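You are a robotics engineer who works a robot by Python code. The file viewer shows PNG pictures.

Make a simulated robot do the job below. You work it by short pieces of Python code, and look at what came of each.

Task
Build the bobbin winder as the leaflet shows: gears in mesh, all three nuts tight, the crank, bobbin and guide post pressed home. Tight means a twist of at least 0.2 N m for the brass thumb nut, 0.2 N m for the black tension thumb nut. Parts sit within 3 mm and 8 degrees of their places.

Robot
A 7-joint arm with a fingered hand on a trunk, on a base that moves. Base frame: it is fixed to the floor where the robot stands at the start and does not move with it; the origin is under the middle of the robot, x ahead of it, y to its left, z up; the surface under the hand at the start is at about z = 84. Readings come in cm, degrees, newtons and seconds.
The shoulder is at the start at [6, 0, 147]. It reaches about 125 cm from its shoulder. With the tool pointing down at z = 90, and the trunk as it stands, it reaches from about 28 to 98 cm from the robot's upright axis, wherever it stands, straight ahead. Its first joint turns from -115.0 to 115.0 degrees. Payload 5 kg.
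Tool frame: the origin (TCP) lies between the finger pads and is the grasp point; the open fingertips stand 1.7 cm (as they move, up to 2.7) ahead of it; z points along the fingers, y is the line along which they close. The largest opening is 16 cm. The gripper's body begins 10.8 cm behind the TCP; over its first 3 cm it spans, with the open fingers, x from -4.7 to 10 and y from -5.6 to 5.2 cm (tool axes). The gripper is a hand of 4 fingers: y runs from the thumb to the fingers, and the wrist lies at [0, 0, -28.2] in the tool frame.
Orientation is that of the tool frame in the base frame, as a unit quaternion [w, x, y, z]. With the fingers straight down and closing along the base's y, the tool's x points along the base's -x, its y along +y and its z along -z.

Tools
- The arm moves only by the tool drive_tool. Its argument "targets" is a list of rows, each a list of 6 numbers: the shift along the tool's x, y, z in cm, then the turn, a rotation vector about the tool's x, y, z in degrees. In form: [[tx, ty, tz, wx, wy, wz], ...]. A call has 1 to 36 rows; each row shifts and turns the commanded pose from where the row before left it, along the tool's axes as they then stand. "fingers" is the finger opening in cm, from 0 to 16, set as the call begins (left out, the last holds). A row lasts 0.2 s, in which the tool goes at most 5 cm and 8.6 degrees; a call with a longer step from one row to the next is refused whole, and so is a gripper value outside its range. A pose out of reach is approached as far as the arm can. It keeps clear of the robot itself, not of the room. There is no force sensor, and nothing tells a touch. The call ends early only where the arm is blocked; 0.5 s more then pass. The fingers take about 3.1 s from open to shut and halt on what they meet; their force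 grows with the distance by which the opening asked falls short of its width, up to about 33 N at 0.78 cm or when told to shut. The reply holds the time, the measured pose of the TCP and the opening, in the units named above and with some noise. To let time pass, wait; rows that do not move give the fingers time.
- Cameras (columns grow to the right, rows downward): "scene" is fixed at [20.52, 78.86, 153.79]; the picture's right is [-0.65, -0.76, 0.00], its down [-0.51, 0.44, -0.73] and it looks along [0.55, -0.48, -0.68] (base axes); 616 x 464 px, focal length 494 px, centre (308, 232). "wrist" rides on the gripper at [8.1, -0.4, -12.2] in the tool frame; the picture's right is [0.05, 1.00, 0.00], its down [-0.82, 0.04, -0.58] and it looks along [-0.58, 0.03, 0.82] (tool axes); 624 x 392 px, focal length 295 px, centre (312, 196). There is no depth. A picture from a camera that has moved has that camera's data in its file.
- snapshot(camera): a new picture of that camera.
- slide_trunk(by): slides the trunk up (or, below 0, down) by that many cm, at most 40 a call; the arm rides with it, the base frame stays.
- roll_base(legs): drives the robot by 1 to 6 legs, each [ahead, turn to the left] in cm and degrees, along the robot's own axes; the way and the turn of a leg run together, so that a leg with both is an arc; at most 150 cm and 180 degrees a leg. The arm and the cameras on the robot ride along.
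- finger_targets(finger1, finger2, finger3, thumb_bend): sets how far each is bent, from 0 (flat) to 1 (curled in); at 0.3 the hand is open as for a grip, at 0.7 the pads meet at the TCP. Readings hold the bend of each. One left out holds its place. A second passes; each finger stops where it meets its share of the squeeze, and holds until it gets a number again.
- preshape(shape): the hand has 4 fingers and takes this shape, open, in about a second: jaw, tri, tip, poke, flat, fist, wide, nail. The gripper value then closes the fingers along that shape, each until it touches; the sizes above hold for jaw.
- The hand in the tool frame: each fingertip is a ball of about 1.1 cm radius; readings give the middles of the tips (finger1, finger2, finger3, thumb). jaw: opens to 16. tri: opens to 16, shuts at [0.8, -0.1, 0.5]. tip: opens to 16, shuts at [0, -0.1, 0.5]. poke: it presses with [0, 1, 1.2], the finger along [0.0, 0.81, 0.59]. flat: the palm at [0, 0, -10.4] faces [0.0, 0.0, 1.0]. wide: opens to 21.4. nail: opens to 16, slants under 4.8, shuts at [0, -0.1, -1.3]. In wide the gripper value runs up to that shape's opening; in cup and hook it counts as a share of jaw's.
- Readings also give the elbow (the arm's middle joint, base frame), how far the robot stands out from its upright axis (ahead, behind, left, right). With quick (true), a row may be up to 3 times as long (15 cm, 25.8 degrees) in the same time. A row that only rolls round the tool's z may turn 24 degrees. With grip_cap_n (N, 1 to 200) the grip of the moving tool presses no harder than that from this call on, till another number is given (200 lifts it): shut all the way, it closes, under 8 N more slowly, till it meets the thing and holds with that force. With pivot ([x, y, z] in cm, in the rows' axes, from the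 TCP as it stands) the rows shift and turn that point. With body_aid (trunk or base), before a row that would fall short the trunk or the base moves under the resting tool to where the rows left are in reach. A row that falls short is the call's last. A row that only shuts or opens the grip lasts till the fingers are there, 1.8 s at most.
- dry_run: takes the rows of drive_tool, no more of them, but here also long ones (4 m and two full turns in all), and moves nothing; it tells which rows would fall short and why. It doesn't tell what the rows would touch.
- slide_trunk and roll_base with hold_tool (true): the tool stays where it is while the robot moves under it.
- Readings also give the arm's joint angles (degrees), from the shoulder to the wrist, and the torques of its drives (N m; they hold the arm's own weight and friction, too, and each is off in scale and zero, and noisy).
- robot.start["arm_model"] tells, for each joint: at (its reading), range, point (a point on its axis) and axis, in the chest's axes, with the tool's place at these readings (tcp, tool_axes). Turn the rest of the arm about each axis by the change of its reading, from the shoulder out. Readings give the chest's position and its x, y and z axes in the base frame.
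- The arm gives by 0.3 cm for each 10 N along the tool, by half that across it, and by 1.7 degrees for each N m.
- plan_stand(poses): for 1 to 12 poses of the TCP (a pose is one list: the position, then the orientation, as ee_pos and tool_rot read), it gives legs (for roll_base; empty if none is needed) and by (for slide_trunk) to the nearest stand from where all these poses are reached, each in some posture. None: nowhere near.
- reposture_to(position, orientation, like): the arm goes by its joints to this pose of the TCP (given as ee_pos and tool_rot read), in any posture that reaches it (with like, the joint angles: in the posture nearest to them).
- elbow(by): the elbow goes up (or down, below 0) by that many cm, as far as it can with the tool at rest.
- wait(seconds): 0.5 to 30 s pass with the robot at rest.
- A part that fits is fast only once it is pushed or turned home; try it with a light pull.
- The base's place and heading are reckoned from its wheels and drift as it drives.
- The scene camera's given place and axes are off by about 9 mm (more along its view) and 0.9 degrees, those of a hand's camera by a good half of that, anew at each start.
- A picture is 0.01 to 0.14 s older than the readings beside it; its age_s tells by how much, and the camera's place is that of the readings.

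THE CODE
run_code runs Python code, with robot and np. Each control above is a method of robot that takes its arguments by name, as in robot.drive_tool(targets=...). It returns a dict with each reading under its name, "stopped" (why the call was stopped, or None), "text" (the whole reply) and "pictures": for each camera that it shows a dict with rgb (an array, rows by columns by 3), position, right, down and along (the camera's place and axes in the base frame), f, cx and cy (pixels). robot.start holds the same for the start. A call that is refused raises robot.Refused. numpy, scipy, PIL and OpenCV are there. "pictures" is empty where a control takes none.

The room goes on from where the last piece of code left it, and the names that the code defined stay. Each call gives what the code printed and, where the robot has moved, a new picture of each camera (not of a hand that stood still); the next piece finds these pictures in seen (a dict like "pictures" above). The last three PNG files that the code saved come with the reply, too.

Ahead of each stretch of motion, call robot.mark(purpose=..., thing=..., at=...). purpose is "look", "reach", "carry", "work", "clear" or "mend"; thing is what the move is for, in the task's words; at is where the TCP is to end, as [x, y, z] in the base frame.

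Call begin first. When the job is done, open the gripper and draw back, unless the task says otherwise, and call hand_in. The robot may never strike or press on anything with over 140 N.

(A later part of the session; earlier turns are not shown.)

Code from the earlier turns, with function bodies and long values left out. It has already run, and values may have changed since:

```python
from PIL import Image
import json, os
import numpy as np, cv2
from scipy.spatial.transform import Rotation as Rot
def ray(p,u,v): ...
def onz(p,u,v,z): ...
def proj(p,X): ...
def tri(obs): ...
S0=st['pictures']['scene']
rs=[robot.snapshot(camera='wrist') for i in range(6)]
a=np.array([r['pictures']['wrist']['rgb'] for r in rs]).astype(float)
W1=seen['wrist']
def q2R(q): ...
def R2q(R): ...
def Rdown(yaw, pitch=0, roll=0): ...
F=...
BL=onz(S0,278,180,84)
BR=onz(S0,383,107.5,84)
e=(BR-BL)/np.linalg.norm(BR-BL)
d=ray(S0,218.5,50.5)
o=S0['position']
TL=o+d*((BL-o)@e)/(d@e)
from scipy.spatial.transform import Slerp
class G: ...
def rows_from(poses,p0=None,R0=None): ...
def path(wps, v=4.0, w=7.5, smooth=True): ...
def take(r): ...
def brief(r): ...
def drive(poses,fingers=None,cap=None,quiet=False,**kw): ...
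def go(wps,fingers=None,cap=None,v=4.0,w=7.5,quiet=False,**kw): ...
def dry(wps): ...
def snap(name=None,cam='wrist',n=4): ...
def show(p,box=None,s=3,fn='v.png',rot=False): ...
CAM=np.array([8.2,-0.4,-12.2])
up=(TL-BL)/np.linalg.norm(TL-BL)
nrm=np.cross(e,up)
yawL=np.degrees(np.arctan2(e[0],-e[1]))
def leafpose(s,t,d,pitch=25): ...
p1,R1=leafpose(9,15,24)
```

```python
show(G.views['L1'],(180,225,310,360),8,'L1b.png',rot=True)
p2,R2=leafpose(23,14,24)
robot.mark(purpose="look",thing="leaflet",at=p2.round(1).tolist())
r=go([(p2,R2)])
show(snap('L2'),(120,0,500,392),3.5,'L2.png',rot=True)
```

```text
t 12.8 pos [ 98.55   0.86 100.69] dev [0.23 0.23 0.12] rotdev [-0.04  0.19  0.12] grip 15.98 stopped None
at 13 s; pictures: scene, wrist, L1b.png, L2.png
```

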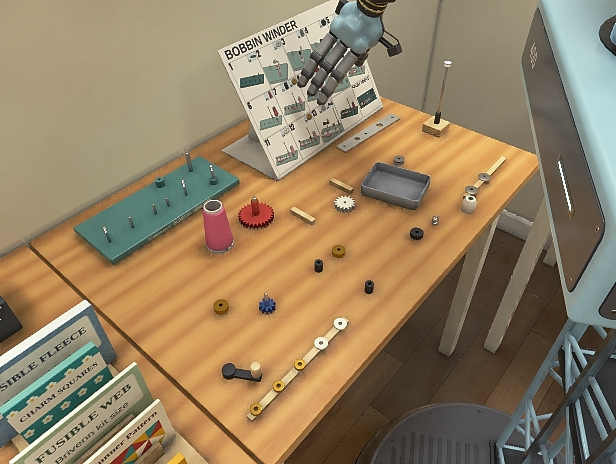

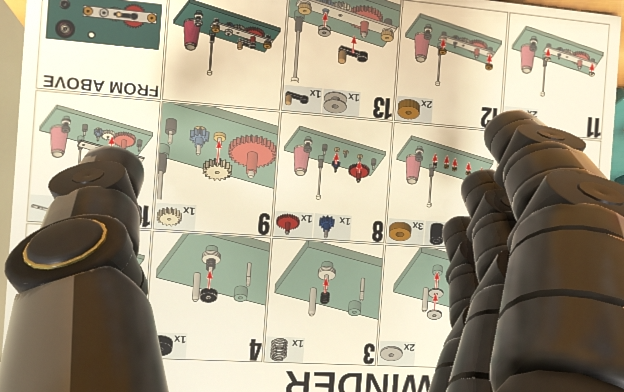

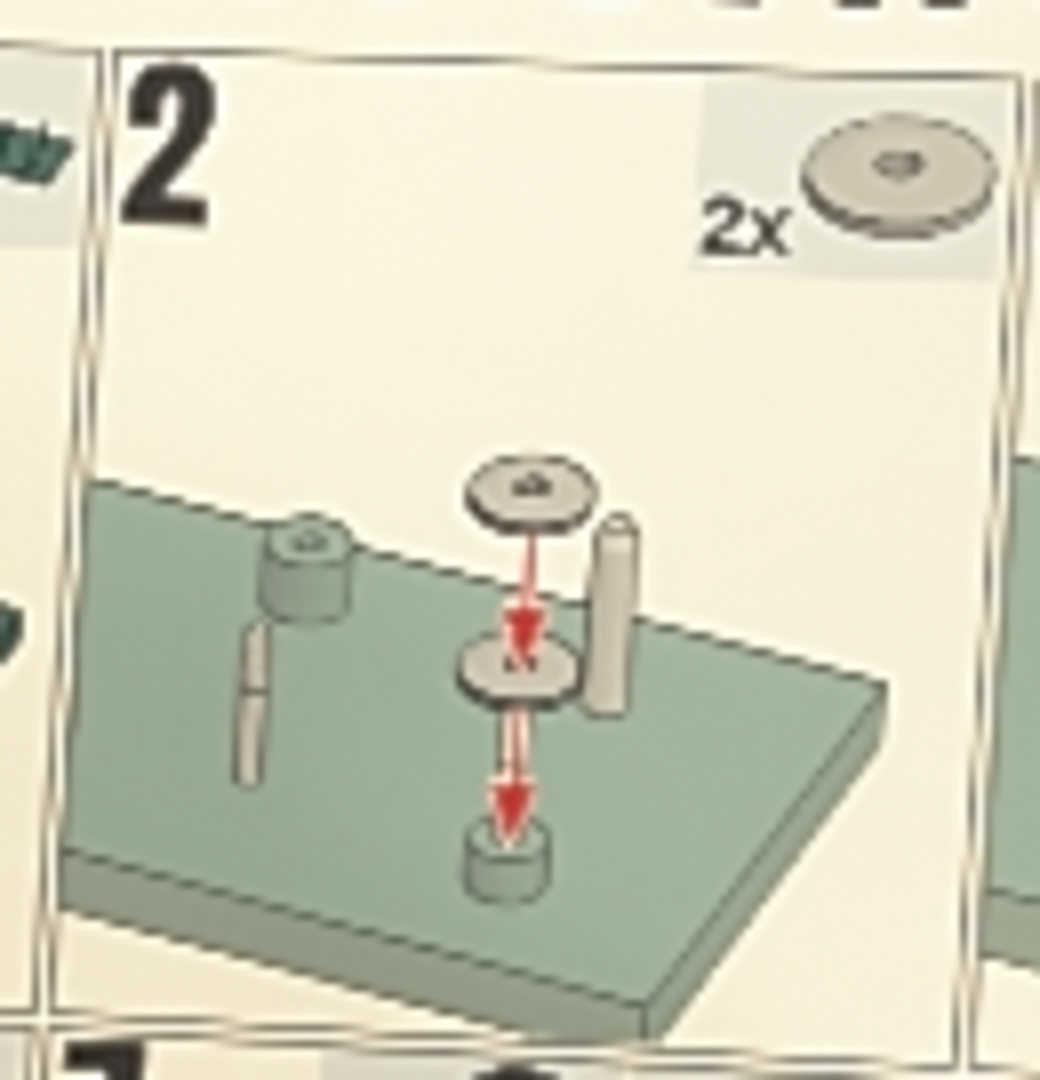

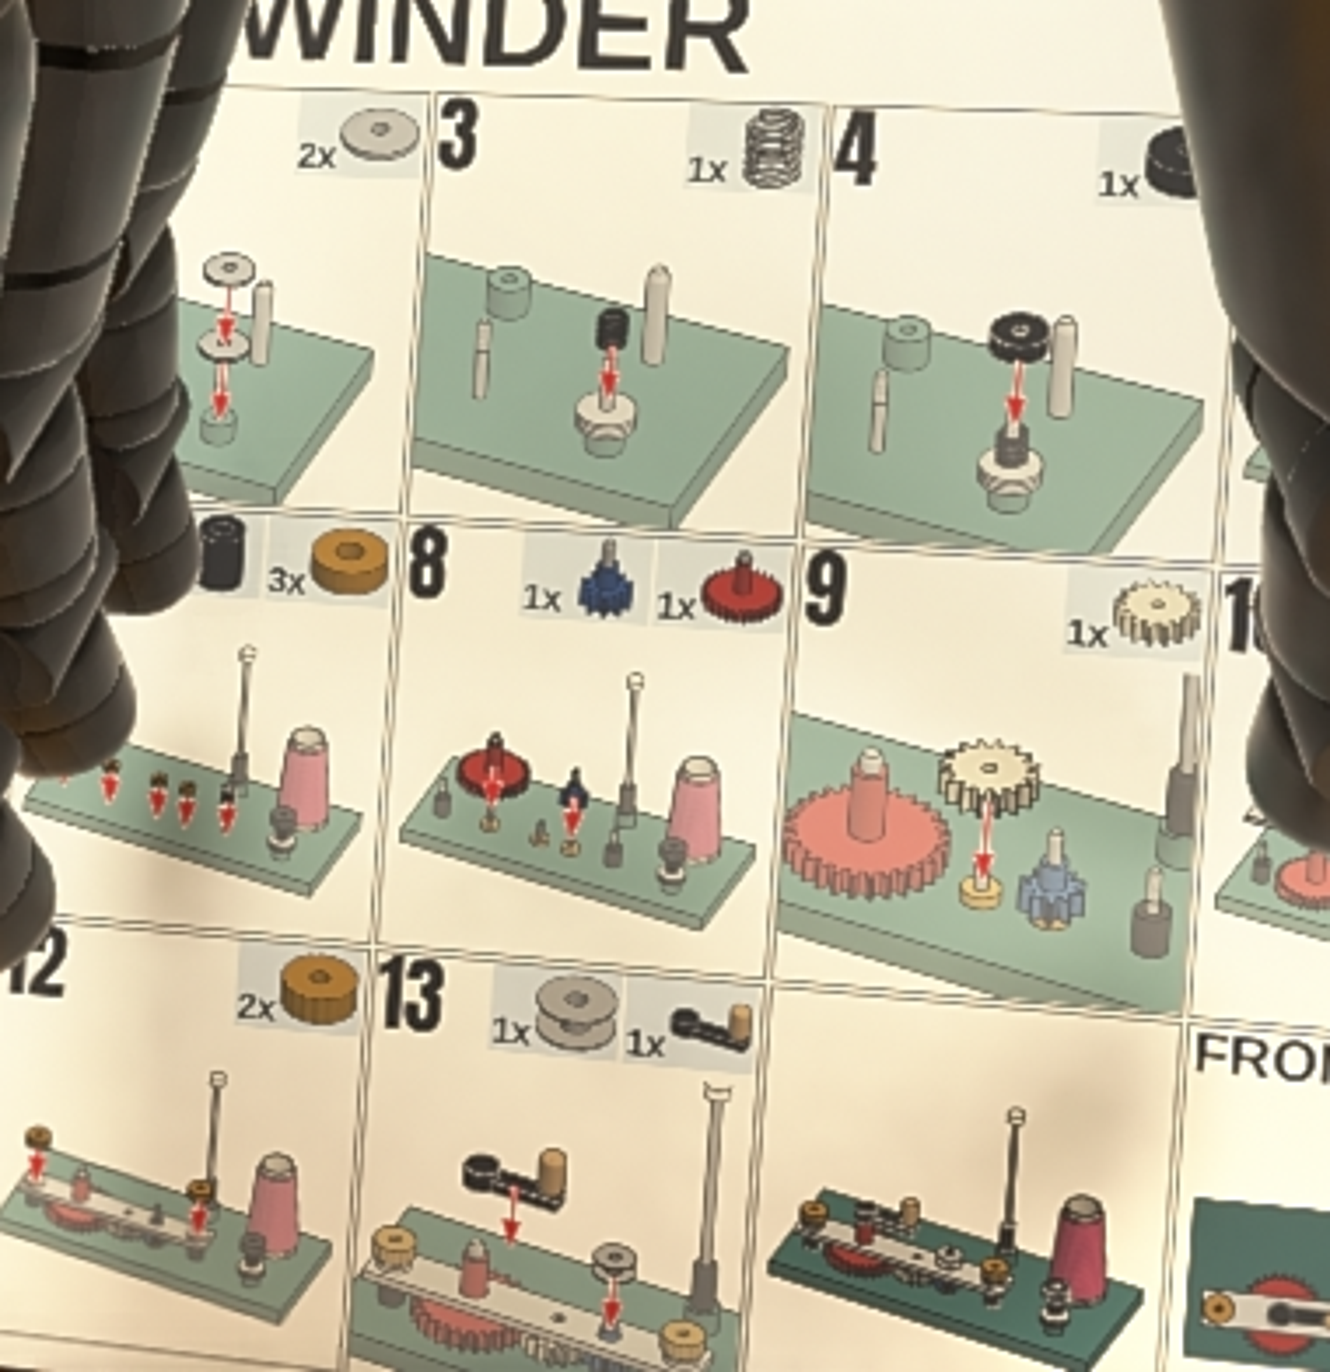

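```python
L1=G.views['L1'];L2=G.views['L2']
def unrot(x,y,box=(120,0,500,392),s=3.5): return (box[2]-x/s, box[3]-y/s)
X=[]
for a_,b_ in [((1115,146),(433,90)),((1086,581),(405,520)),((1055,1024),(375,950)),((1028,617),(349,551)),((655,983),(10,917))]:
    x,res=tri([(L1,*unrot(*a_)),(L2,*unrot(*b_))]);X.append(x);print(x,res,(x-BL)@nrm,(x-BL)@e,(x-BL)@up)
for r in G.log:
    if 'wrist' in r['pictures']:
        p=r['pictures']['wrist'];print(r['ee_pos'],p['position'])
for k in('A0','L1','L2'):
    p=G.views[k];print(k,p['position'],p['cmd'][0]+p['cmd'][1]@CAM,p['read'].get('ee_pos'))
print(seen['wrist']['position'])
p3,R3=leafpose(33,15.5,24.5);print(p3,p3+R3@CAM)
```

```text
[108.8    7.82 108.17] [array([0., 0.]), array([-0.,  0.])] 3.154810424776533 17.236006683680657 26.12235553698426
[104.47   7.29 100.63] [array([ 0. , -0.1]), array([-0. ,  0.2])] 3.1358939903336713 17.040090675094056 17.41746801322372
[100.07   6.8   93.04] [array([-0. ,  0.7]), array([ 0.1, -0.7])] 3.1391639029248135 16.80284212207721 8.625710918080905
[103.92   8.33 100.02] [array([-0.1,  0.5]), array([ 0. , -0.5])] 3.149333581229944 15.926366115675052 16.696880401708825
[99.41 14.81 92.83] [array([-0. ,  0.1]), array([ 0. , -0.1])] 2.4579547826089025 8.787048763444536 8.782341832358131
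A0 [ 76.97  35.46 121.77] [ 76.99  35.5  121.64] None
L1 [ 84.18  11.8  108.93] [ 84.15  12.04 109.03] [96.49, 14.31, 101.15]
L2 [ 86.22  -1.77 108.32] [ 85.97  -1.85 108.16] [98.55, 0.86, 100.69]
[ 86.22  -1.77 108.32]
[100.29  -9.18 102.12] [ 87.94 -11.66 109.71]
at 13 s; pictures: none, as the robot has not moved
```

```python
p3,R3=leafpose(33,14,24.5)
robot.mark(purpose="look",thing="leaflet",at=p3.round(1).tolist())
r=go([(p3,R3)])
show(snap('L3'),(120,0,500,392),3.5,'L3.png',rot=True)
```

```text
t 14.3 pos [ 99.5   -9.22 100.57] dev [-0.05  0.09 -0.25] rotdev [-0.04  0.19  0.12] grip 15.98 stopped None
at 14 s; pictures: scene, wrist, L3.png
```

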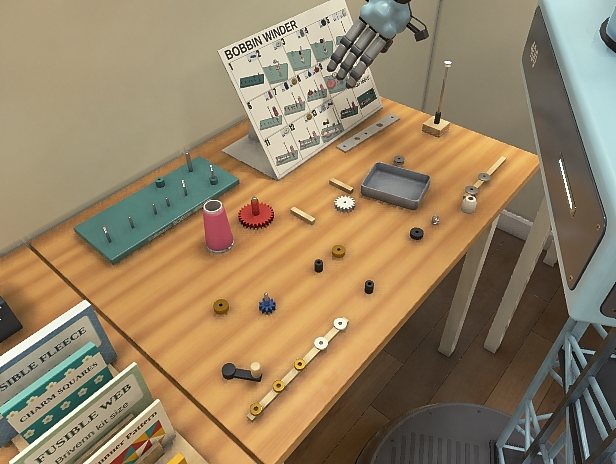

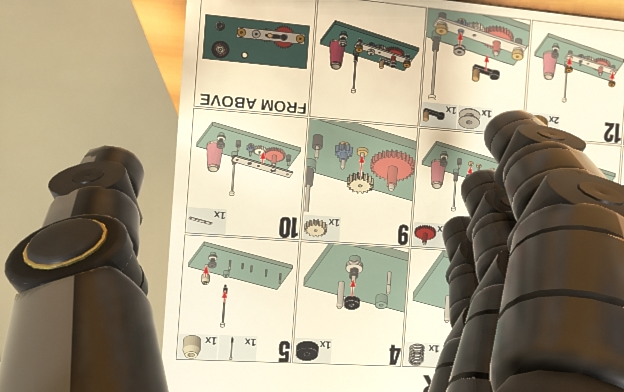

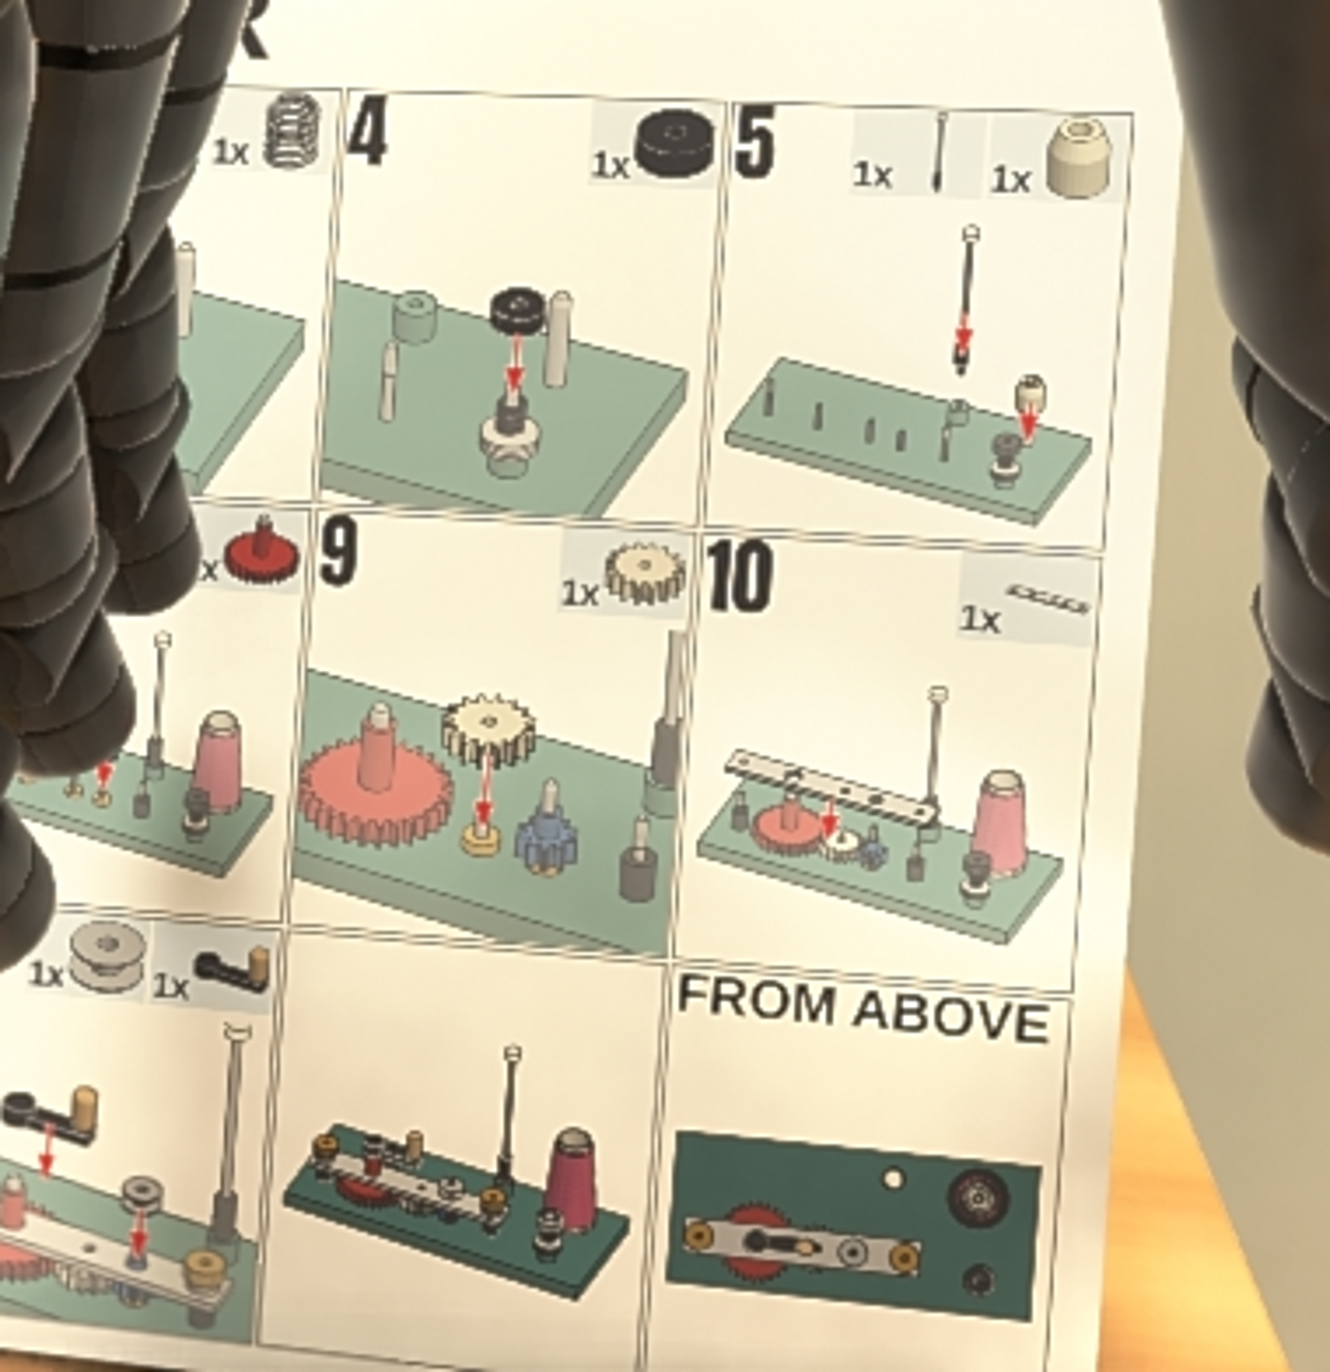

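```python
L3=G.views['L3']
ims=[show(L2,(300,245,360,335),9,rot=True),show(L2,(375,335,410,370),15,rot=True),show(L1,(220,240,275,315),10,rot=True),show(L3,(325,240,385,325),9,rot=True)]
def mosaic(ims,fn,cols=None):
    cols=cols or len(ims);w=max(i.width for i in ims);h=max(i.height for i in ims);rows=-(-len(ims)//cols)
    M=Image.new('RGB',(w*cols,h*rows))
    for k,i in enumerate(ims):M.paste(i,(k%cols*w,k//cols*h))
    M.save(fn)
os.remove('v.png')
mosaic(ims,'m1.png')
show(L3,(185,0,540,140),5,'m2.png',rot=True)
show(L3,(175,110,425,370),5,'m3.png',rot=True);
```

```text
at 14 s; pictures: m2.png, m3.png
```

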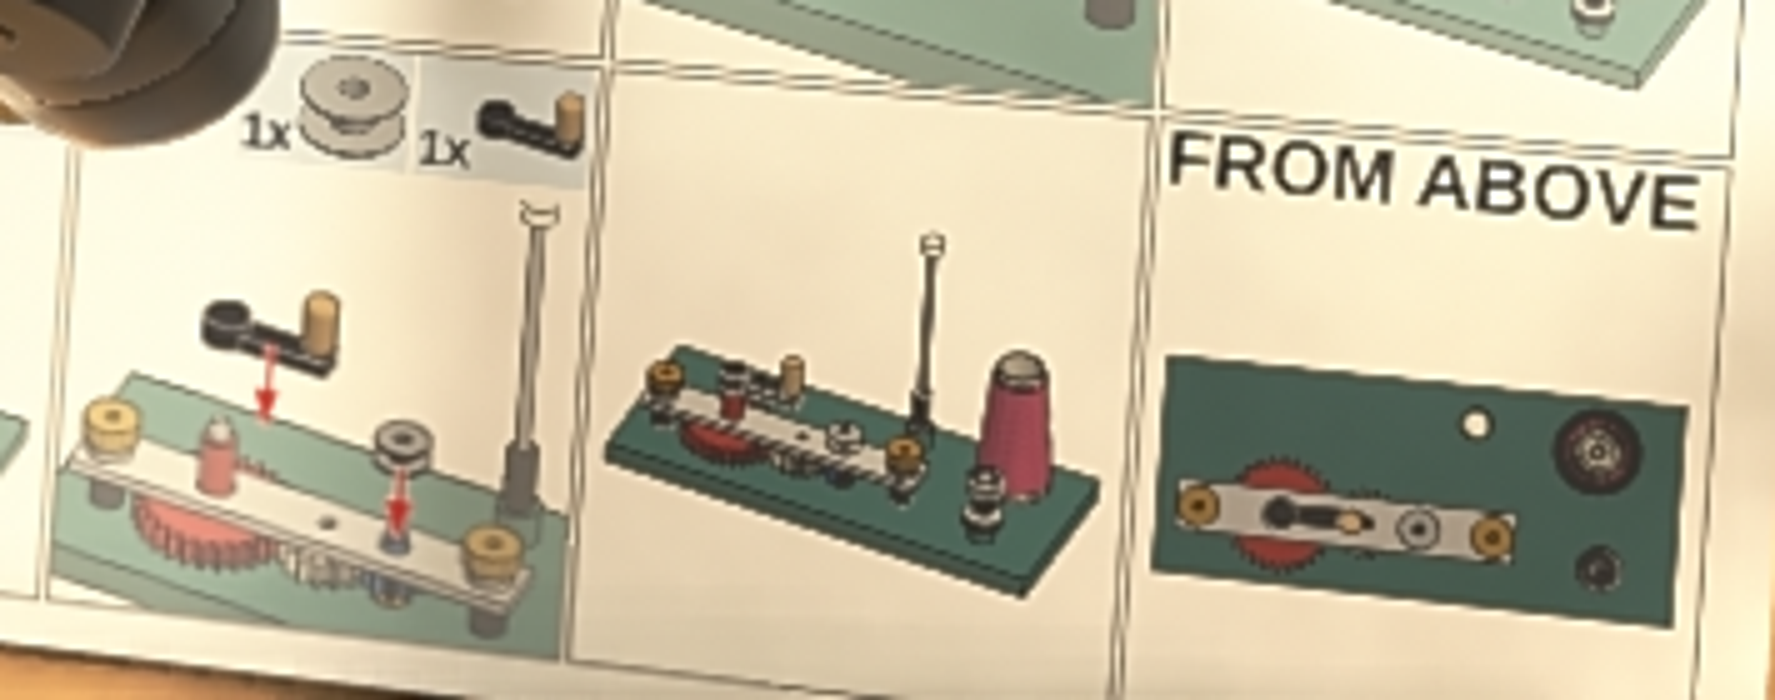

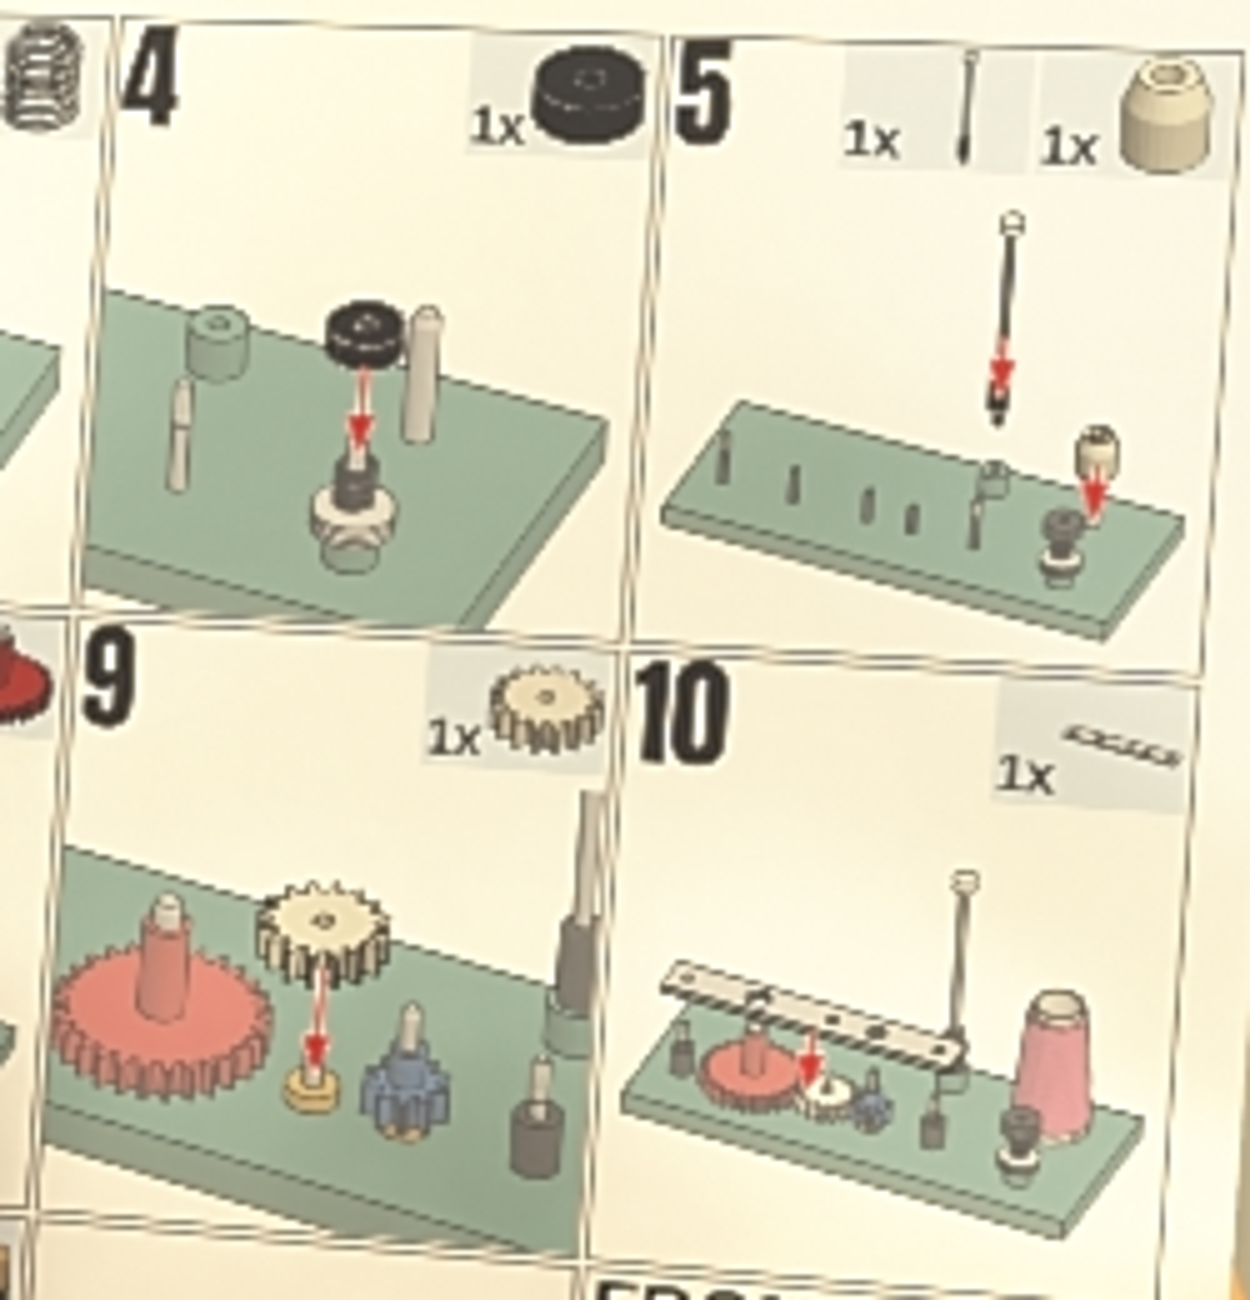

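View /workdir/runs/start0/m1.png

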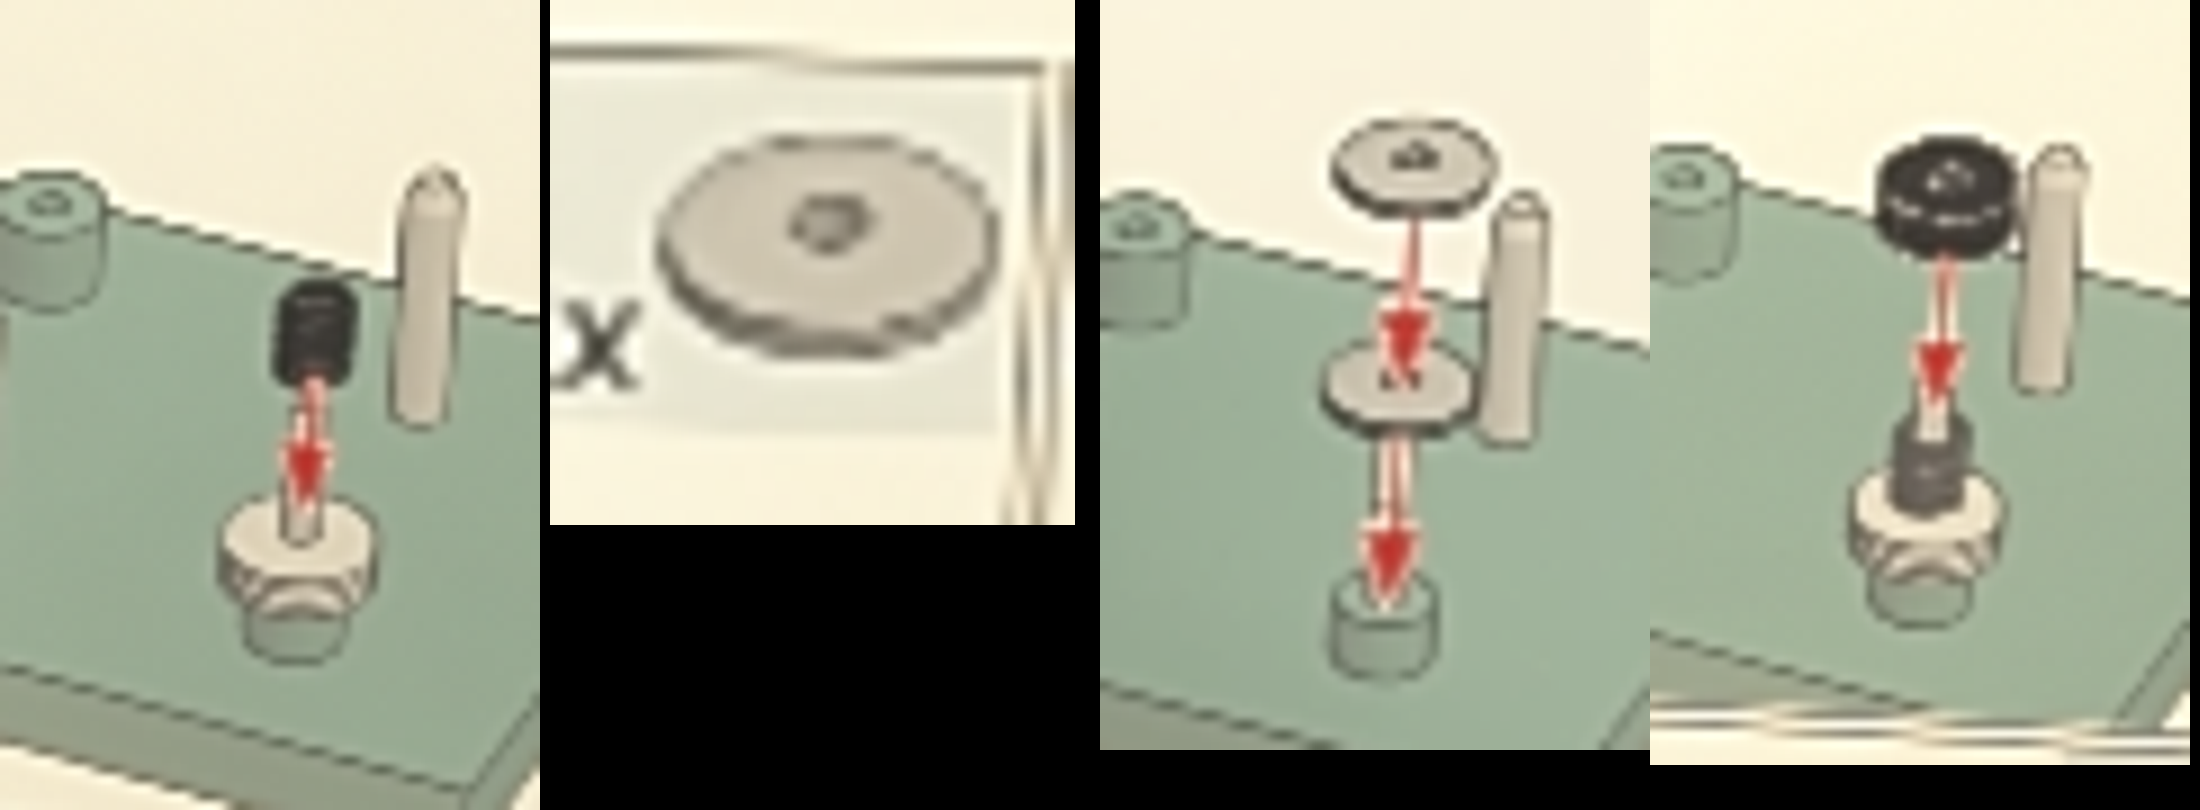

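```python
pa=np.array([69,0,106.]);Ra=Rdown(-50)
dry([(np.array([88,-3,108.]),Rdown(0,15)),(pa,Ra),(np.array([62.5,-7,96]),Rdown(-82)),(np.array([62.5,-7,86]),Rdown(-82))])
robot.mark(purpose="reach",thing="tension disc",at=[62.5,-7,87])
r=go([([88,-3,108.],Rdown(0,15)),(pa,Ra)])
r=take(robot.preshape(shape='nail'));print(r['text'])
show(snap('B0'),None,2.5,'v.png');
```

```text
every row is in reach
fingertips at the last pose, as now bent (base frame): [[70.9, -2.8, 85.5], [71.3, -5.8, 85.5], [71.7, -8.8, 85.5], [53.3, -8.3, 85.7]]
t 17.4 pos [ 68.98  -0.04 106.21] dev [-0.02 -0.04  0.21] rotdev [-0.3  -0.11 -0.05] grip 15.98 stopped None
clock: 18.3
ee_pos: [68.98, -0.05, 106.21]
tool_rot: [0.002, 0.423, 0.906, -0.003]
grip_width: 15.98
shape: nail
bend: [0.03, 0.3, 0.03, 0.27]
fingertips: [[2.97, 12.33, -1.31], [-0.02, 9.03, 0.59], [-2.96, 12.34, -1.3], [-0.01, -9.27, 0.41]]
joint angles: [71.1, 44.9, -0.4, 127.3, 0.3, 7.5, -76.2]
joint torques: [-0.7, -36.56, -0.81, -4.8, -0.15, -0.32, 0.06]
elbow: [60.27, 6.4, 179.79]
trunk travel left (down, up): [-82.5, 16.5]
robot x, y, heading: [24.7, 25.3, 35.5]
stands out: [35.5, 31.0, 35.0, 52.1]
chest position: [24.54, 25.19, 147.17]
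chest axes: [[0.8149, 0.5795, 0.0], [-0.5795, 0.8149, 0.0], [0.0, 0.0, 1.0]]
at 18 s; pictures: scene, wrist, v.png
```

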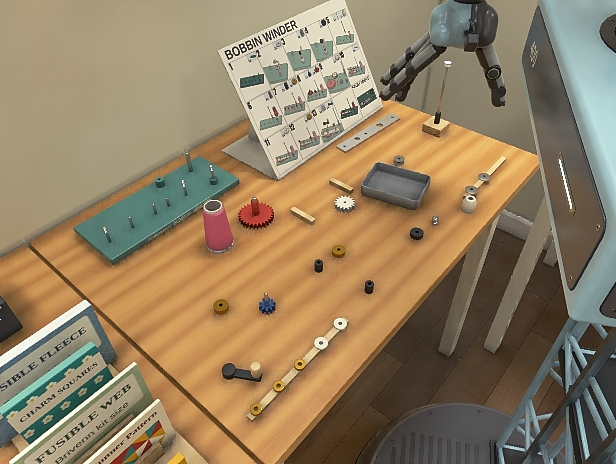

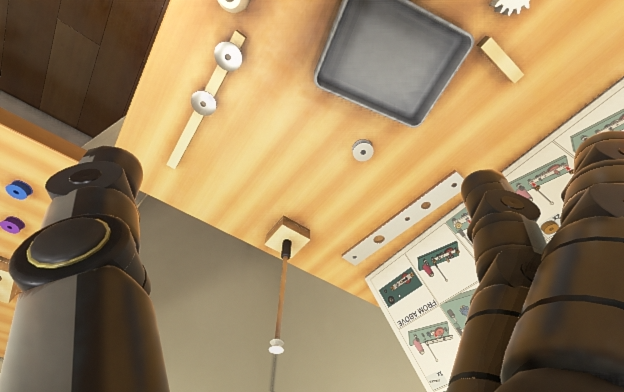

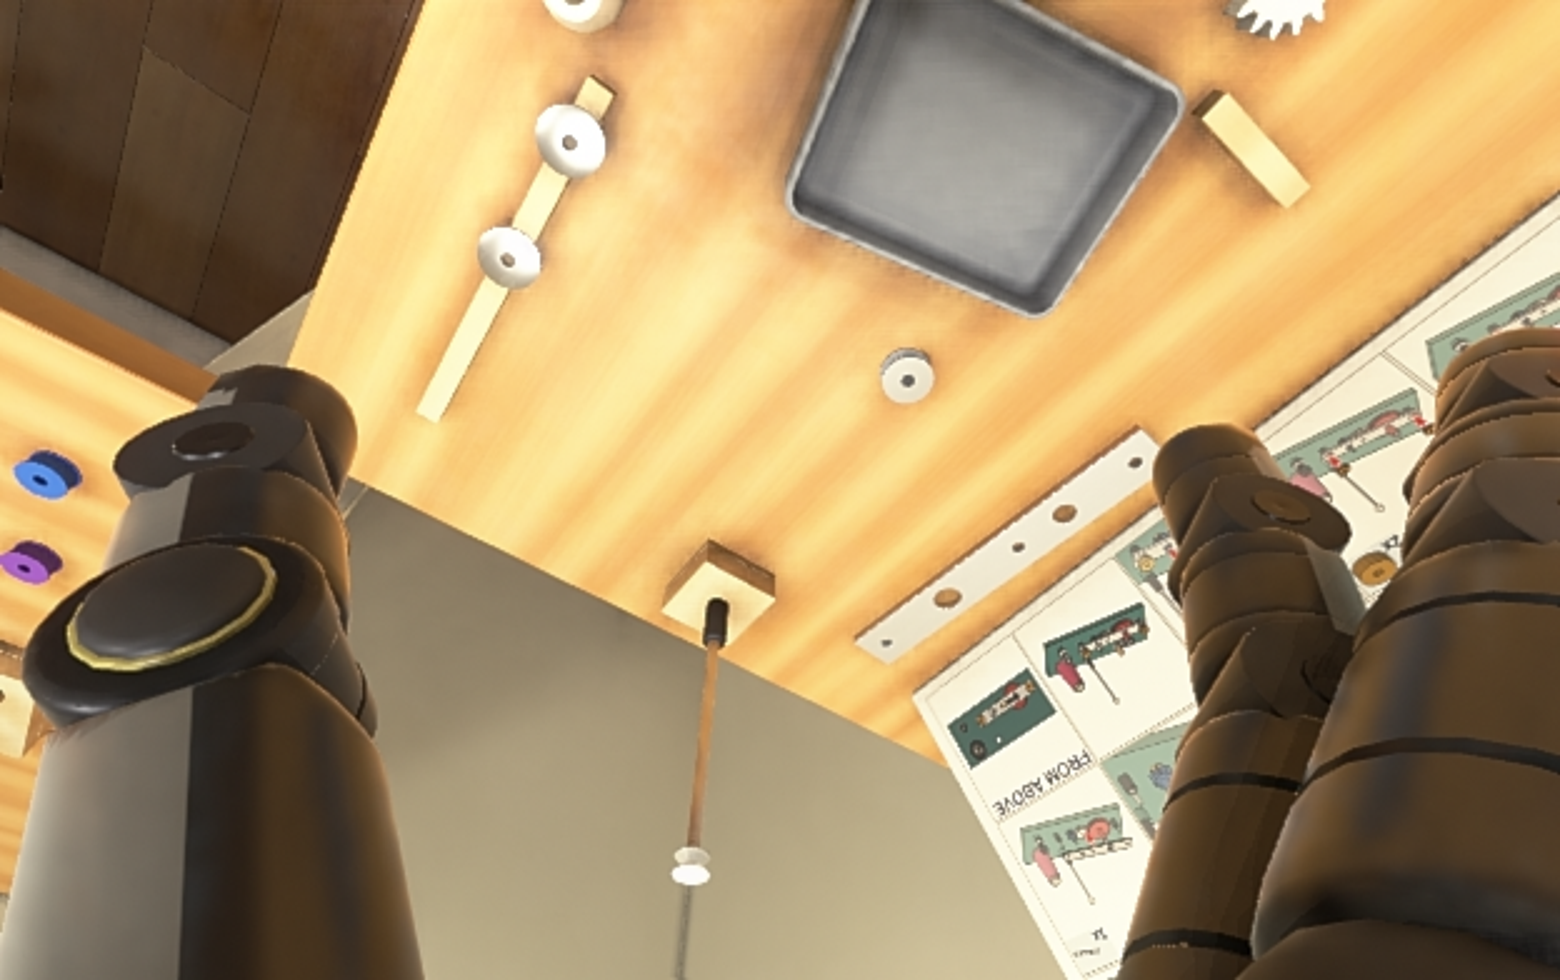

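```python
from scipy.optimize import least_squares
V=G.views
def gray(p): return cv2.cvtColor(p['rgb'],cv2.COLOR_RGB2GRAY).astype(np.float32)
O=BL+3.15*nrm
def rect(p,O,e1,e2,s0,s1,t0,t1,res):
    s,t=np.meshgrid(np.arange(s0,s1,1/res),np.arange(t0,t1,1/res))
    X=O+s[...,None]*e1+t[...,None]*e2
    d=X-p['position'];z=d@p['along'];u=p['cx']+p['f']*(d@p['right'])/z;v=p['cy']+p['f']*(d@p['down'])/z
    u[z<1]=-100
    return cv2.remap(p['rgb'],(u-0.5).astype(np.float32),(v-0.5).astype(np.float32),cv2.INTER_CUBIC),u,v
RS={k:rect(V[k],O,e,up,-3,48,-2,33,14) for k in('A0','L1','L2','L3','B0')}
mosaic([Image.fromarray(RS[k][0][::-1]) for k in RS],'v.png',3)
```

```text
at 18 s; pictures: none, as the robot has not moved
```

View /workdir/runs/start0/v.png

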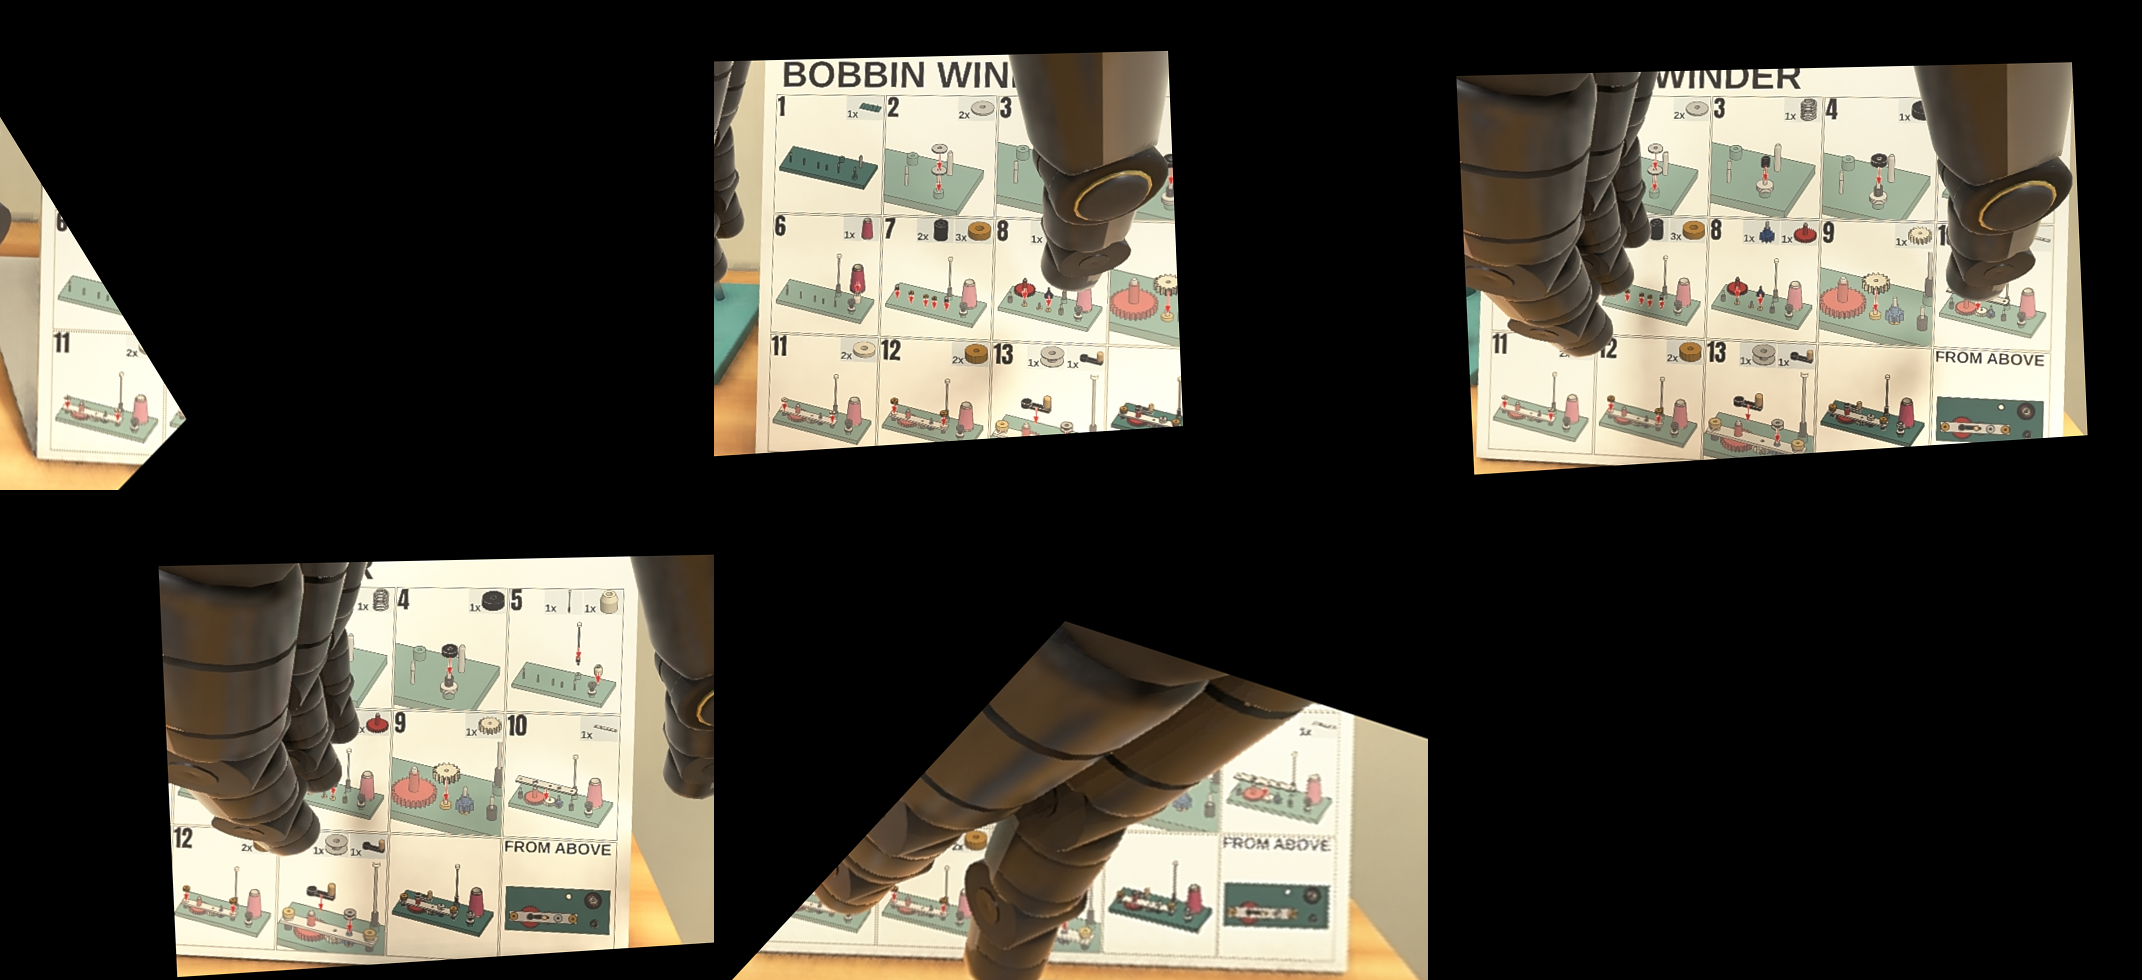

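```python
def valid(k):
    im,u,v=RS[k];g=cv2.cvtColor(im,cv2.COLOR_RGB2GRAY)
    gi=gray(V[k]);dark=(cv2.GaussianBlur(gi,(0,0),2)<125).astype(np.uint8)
    n,lab,stt,_=cv2.connectedComponentsWithStats(dark)
    big=np.isin(lab,[i for i in range(1,n) if stt[i,4]>6000]).astype(np.uint8)
    big=cv2.dilate(cv2.morphologyEx(big,cv2.MORPH_CLOSE,np.ones((25,25))),np.ones((9,9)))
    m=cv2.remap(1-big,u.astype(np.float32),v.astype(np.float32),cv2.INTER_NEAREST)
    return cv2.erode(m,np.ones((31,31)),borderValue=0)
MK={k:valid(k) for k in RS}
GR={k:cv2.GaussianBlur(cv2.cvtColor(RS[k][0],cv2.COLOR_RGB2GRAY).astype(np.float32),(0,0),1.3) for k in RS}
def match(ga,gb,x,y,h=14,sr=16):
    if min(x,y)<h+sr or x+h+sr>=ga.shape[1] or y+h+sr>=ga.shape[0]:return None
    T=ga[y-h:y+h+1,x-h:x+h+1];Sx=gb[y-h-sr:y+h+sr+1,x-h-sr:x+h+sr+1]
    c=cv2.matchTemplate(Sx,T,cv2.TM_CCOEFF_NORMED);j,i=np.unravel_index(c.argmax(),c.shape)
    if c[j,i]<0.88 or min(i,j)==0 or max(i,j)==2*sr:return None
    dx=(c[j,i+1]-c[j,i-1])/2/(2*c[j,i]-c[j,i+1]-c[j,i-1]);dy=(c[j+1,i]-c[j-1,i])/2/(2*c[j,i]-c[j+1,i]-c[j-1,i])
    return x+i-sr+dx,y+j-sr+dy
def samp(A,x,y): return float(cv2.getRectSubPix(A.astype(np.float32),(1,1),(float(x),float(y)))[0,0])
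OBS={}
used=np.zeros_like(MK['L1'])
for ref in('L2','L3','L1'):
    m=MK[ref]*(1-used);m[:30]=0
    for x,y in cv2.goodFeaturesToTrack(GR[ref],120,0.05,18,mask=m,blockSize=9)[:,0].astype(int):
        ob={ref:(samp(RS[ref][1],x,y),samp(RS[ref][2],x,y))}
        for k in RS:
            if k==ref:continue
            q=match(GR[ref],GR[k],x,y)
            if q and MK[k][int(q[1]),int(q[0])]: ob[k]=(samp(RS[k][1],*q),samp(RS[k][2],*q))
        if len(ob)>1: OBS['lf%d'%len(OBS)]=ob
    used|=MK[ref]
print(len(OBS),{k:sum(k in o for o in OBS.values()) for k in RS})
def camM(p): return np.c_[p['right'],p['down'],p['along']]
def orth(M):
    u,_,vt=np.linalg.svd(M);return u@vt
def corr(p,m,dv=None):
    # m: mount correction in camera axes (3 shift cm,3 rot deg, f scale)
    M=orth(camM(p));pos=np.array(p['position'])+M@m[:3];M=M@Rot.from_rotvec(m[3:6],degrees=True).as_matrix()
    if dv is not None: pos=pos+dv[:3];M=Rot.from_rotvec(dv[3:],degrees=True).as_matrix()@M
    return dict(p,position=pos,right=M[:,0],down=M[:,1],along=M[:,2],f=p['f']*(1+m[6]))
def BA(OBS,sp=0.05,sr=0.05,extra=None,m0=None,verbose=True,spx=0.3):
    names=list(OBS);vs=sorted({k for o in OBS.values() for k in o})
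    m0=np.zeros(7) if m0 is None else m0
    X0=np.array([tri([(corr(V[k],m0),*uv) for k,uv in OBS[n].items()])[0] for n in names])
    idx={k:([i for i,n in enumerate(names) if k in OBS[n]],np.array([OBS[n][k] for n in names if k in OBS[n]])) for k in vs}
    def unpack(x): return x[:7],x[7:7+6*len(vs)].reshape(-1,6),x[7+6*len(vs):].reshape(-1,3)
    def fun(x):
        m,D,X=unpack(x);res=[]
        for k,d in zip(vs,D): res.append(((proj(corr(V[k],m,d),X[idx[k][0]])-idx[k][1])/spx).ravel())
        res+=[m[:3]/0.35,m[3:6]/0.4,m[6:]/0.001,(D[:,:3]/sp).ravel(),(D[:,3:]/sr).ravel()]
        if extra:res.append(extra(m,dict(zip(names,X))))
        return np.concatenate(res)
    s=least_squares(fun,np.r_[m0,np.zeros(6*len(vs)),X0.ravel()],loss='soft_l1',f_scale=2.0,x_scale='jac',max_nfev=30)
    m,D,X=unpack(s.x)
    if verbose:
        C=np.linalg.inv(s.jac.T@s.jac);print('mount',np.round(m,3).tolist(),'sd',np.round(np.sqrt(np.diag(C))[:7],3).tolist())
        for k,d in zip(vs,D): print(k,np.round(d,3).tolist(),'n',len(idx[k][0]),'med',np.round(np.median(np.abs(proj(corr(V[k],m,d),X[idx[k][0]])-idx[k][1])),2))
    return m,dict(zip(vs,D)),dict(zip(names,X))
m,D,X=BA(OBS)
for k in RS:
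    p=V[k];print(k,p['position']-(p['cmd'][0]+p['cmd'][1]@CAM))
```

```text
106 {'A0': 9, 'L1': 51, 'L2': 92, 'L3': 72, 'B0': 30}
mount [-0.045, 0.074, 0.34, 0.036, 0.381, -0.286, 0.0] sd [0.125, 0.151, 0.173, 0.121, 0.109, 0.129, 0.001]
A0 [-0.005, -0.001, -0.012, 0.002, 0.006, 0.0] n 9 med 0.02
B0 [0.002, 0.014, -0.034, -0.002, 0.024, 0.029] n 30 med 0.04
L1 [0.049, 0.034, -0.015, 0.049, 0.021, -0.026] n 51 med 0.02
L2 [-0.04, -0.039, 0.012, 0.008, -0.018, 0.003] n 92 med 0.02
L3 [-0.004, -0.009, 0.054, -0.027, -0.016, 0.01] n 72 med 0.02
A0 [-0.02 -0.04  0.13]
L1 [ 0.03 -0.24 -0.1 ]
L2 [0.25 0.08 0.16]
L3 [-0.07 -0.05 -0.21]
B0 [-0.08 -0.26  0.31]
at 18 s; pictures: none, as the robot has not moved
```

```python
G.m=m
def C(k): 
    p=V[k] if isinstance(k,str) else k
    return corr(p,G.m)
Xl=np.array(list(X.values()));c0=Xl.mean(0);nl=np.linalg.svd(Xl-c0)[2][2];print(nl,np.std((Xl-c0)@nl))
def onplane(p,u,v,c,n):
    d=ray(p,u,v);return p['position']+d*((c-p['position'])@n)/(d@n)
print(onplane(C('B0'),913/2.5,692/2.5,c0,nl),onplane(C('A0'),132,41,c0,nl))
for z in(85,85.5,86):print(onz(C('B0'),570/2.5,142/2.5,z),onz(C('B0'),508/2.5,260/2.5,z))
print('post',onz(C('B0'),717/2.5,605/2.5,86.5),onz(C('B0'),690/2.5,875/2.5,103))
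```

```text
[-0.86 -0.11  0.5 ] 0.031458095633306364
[ 98.8  -18.15  84.55] [93.54 23.03 84.79]
[61.32 -4.84 85.  ] [ 62.08 -10.9   85.  ]
[61.35 -4.68 85.5 ] [ 62.1  -10.66  85.5 ]
[61.39 -4.52 86.  ] [ 62.12 -10.41  86.  ]
post [ 82.2  -19.64  86.5 ] [ 81.6  -18.87 103.  ]
at 18 s; pictures: none, as the robot has not moved
```

```python
print('tray',[onz(C('B0'),u/2.5,v/2.5,87.3) for u,v in[(790,210),(1040,318),(1184,100)]])
r=go([([61.35,-4.7,92.5],Rdown(-97))],fingers=4.0,v=2.2,w=6)
print(r['fingertips'],r['bend'],r['joint angles'])
show(snap('D1a'),(150,0,480,260),4,'v1.png');
```

```text
tray [array([69.4, -0.1, 87.3]), array([80.64,  4.2 , 87.3 ]), array([77.35, 12.94, 87.3 ])]
t 20.7 pos [61.14 -4.73 92.65] dev [-0.21 -0.03  0.15] rotdev [-0.23  0.26 -0.13] grip 4.87 stopped None
[[3.01, 12.51, -1.55], [0.05, 3.09, -1.22], [-2.96, 12.49, -1.47], [0.0, -3.67, -1.18]] [0.01, 0.64, 0.01, 0.96] [83.2, 61.7, 1.5, 123.5, 16.8, -5.4, -56.6]
at 21 s; pictures: scene, wrist, v1.png
```

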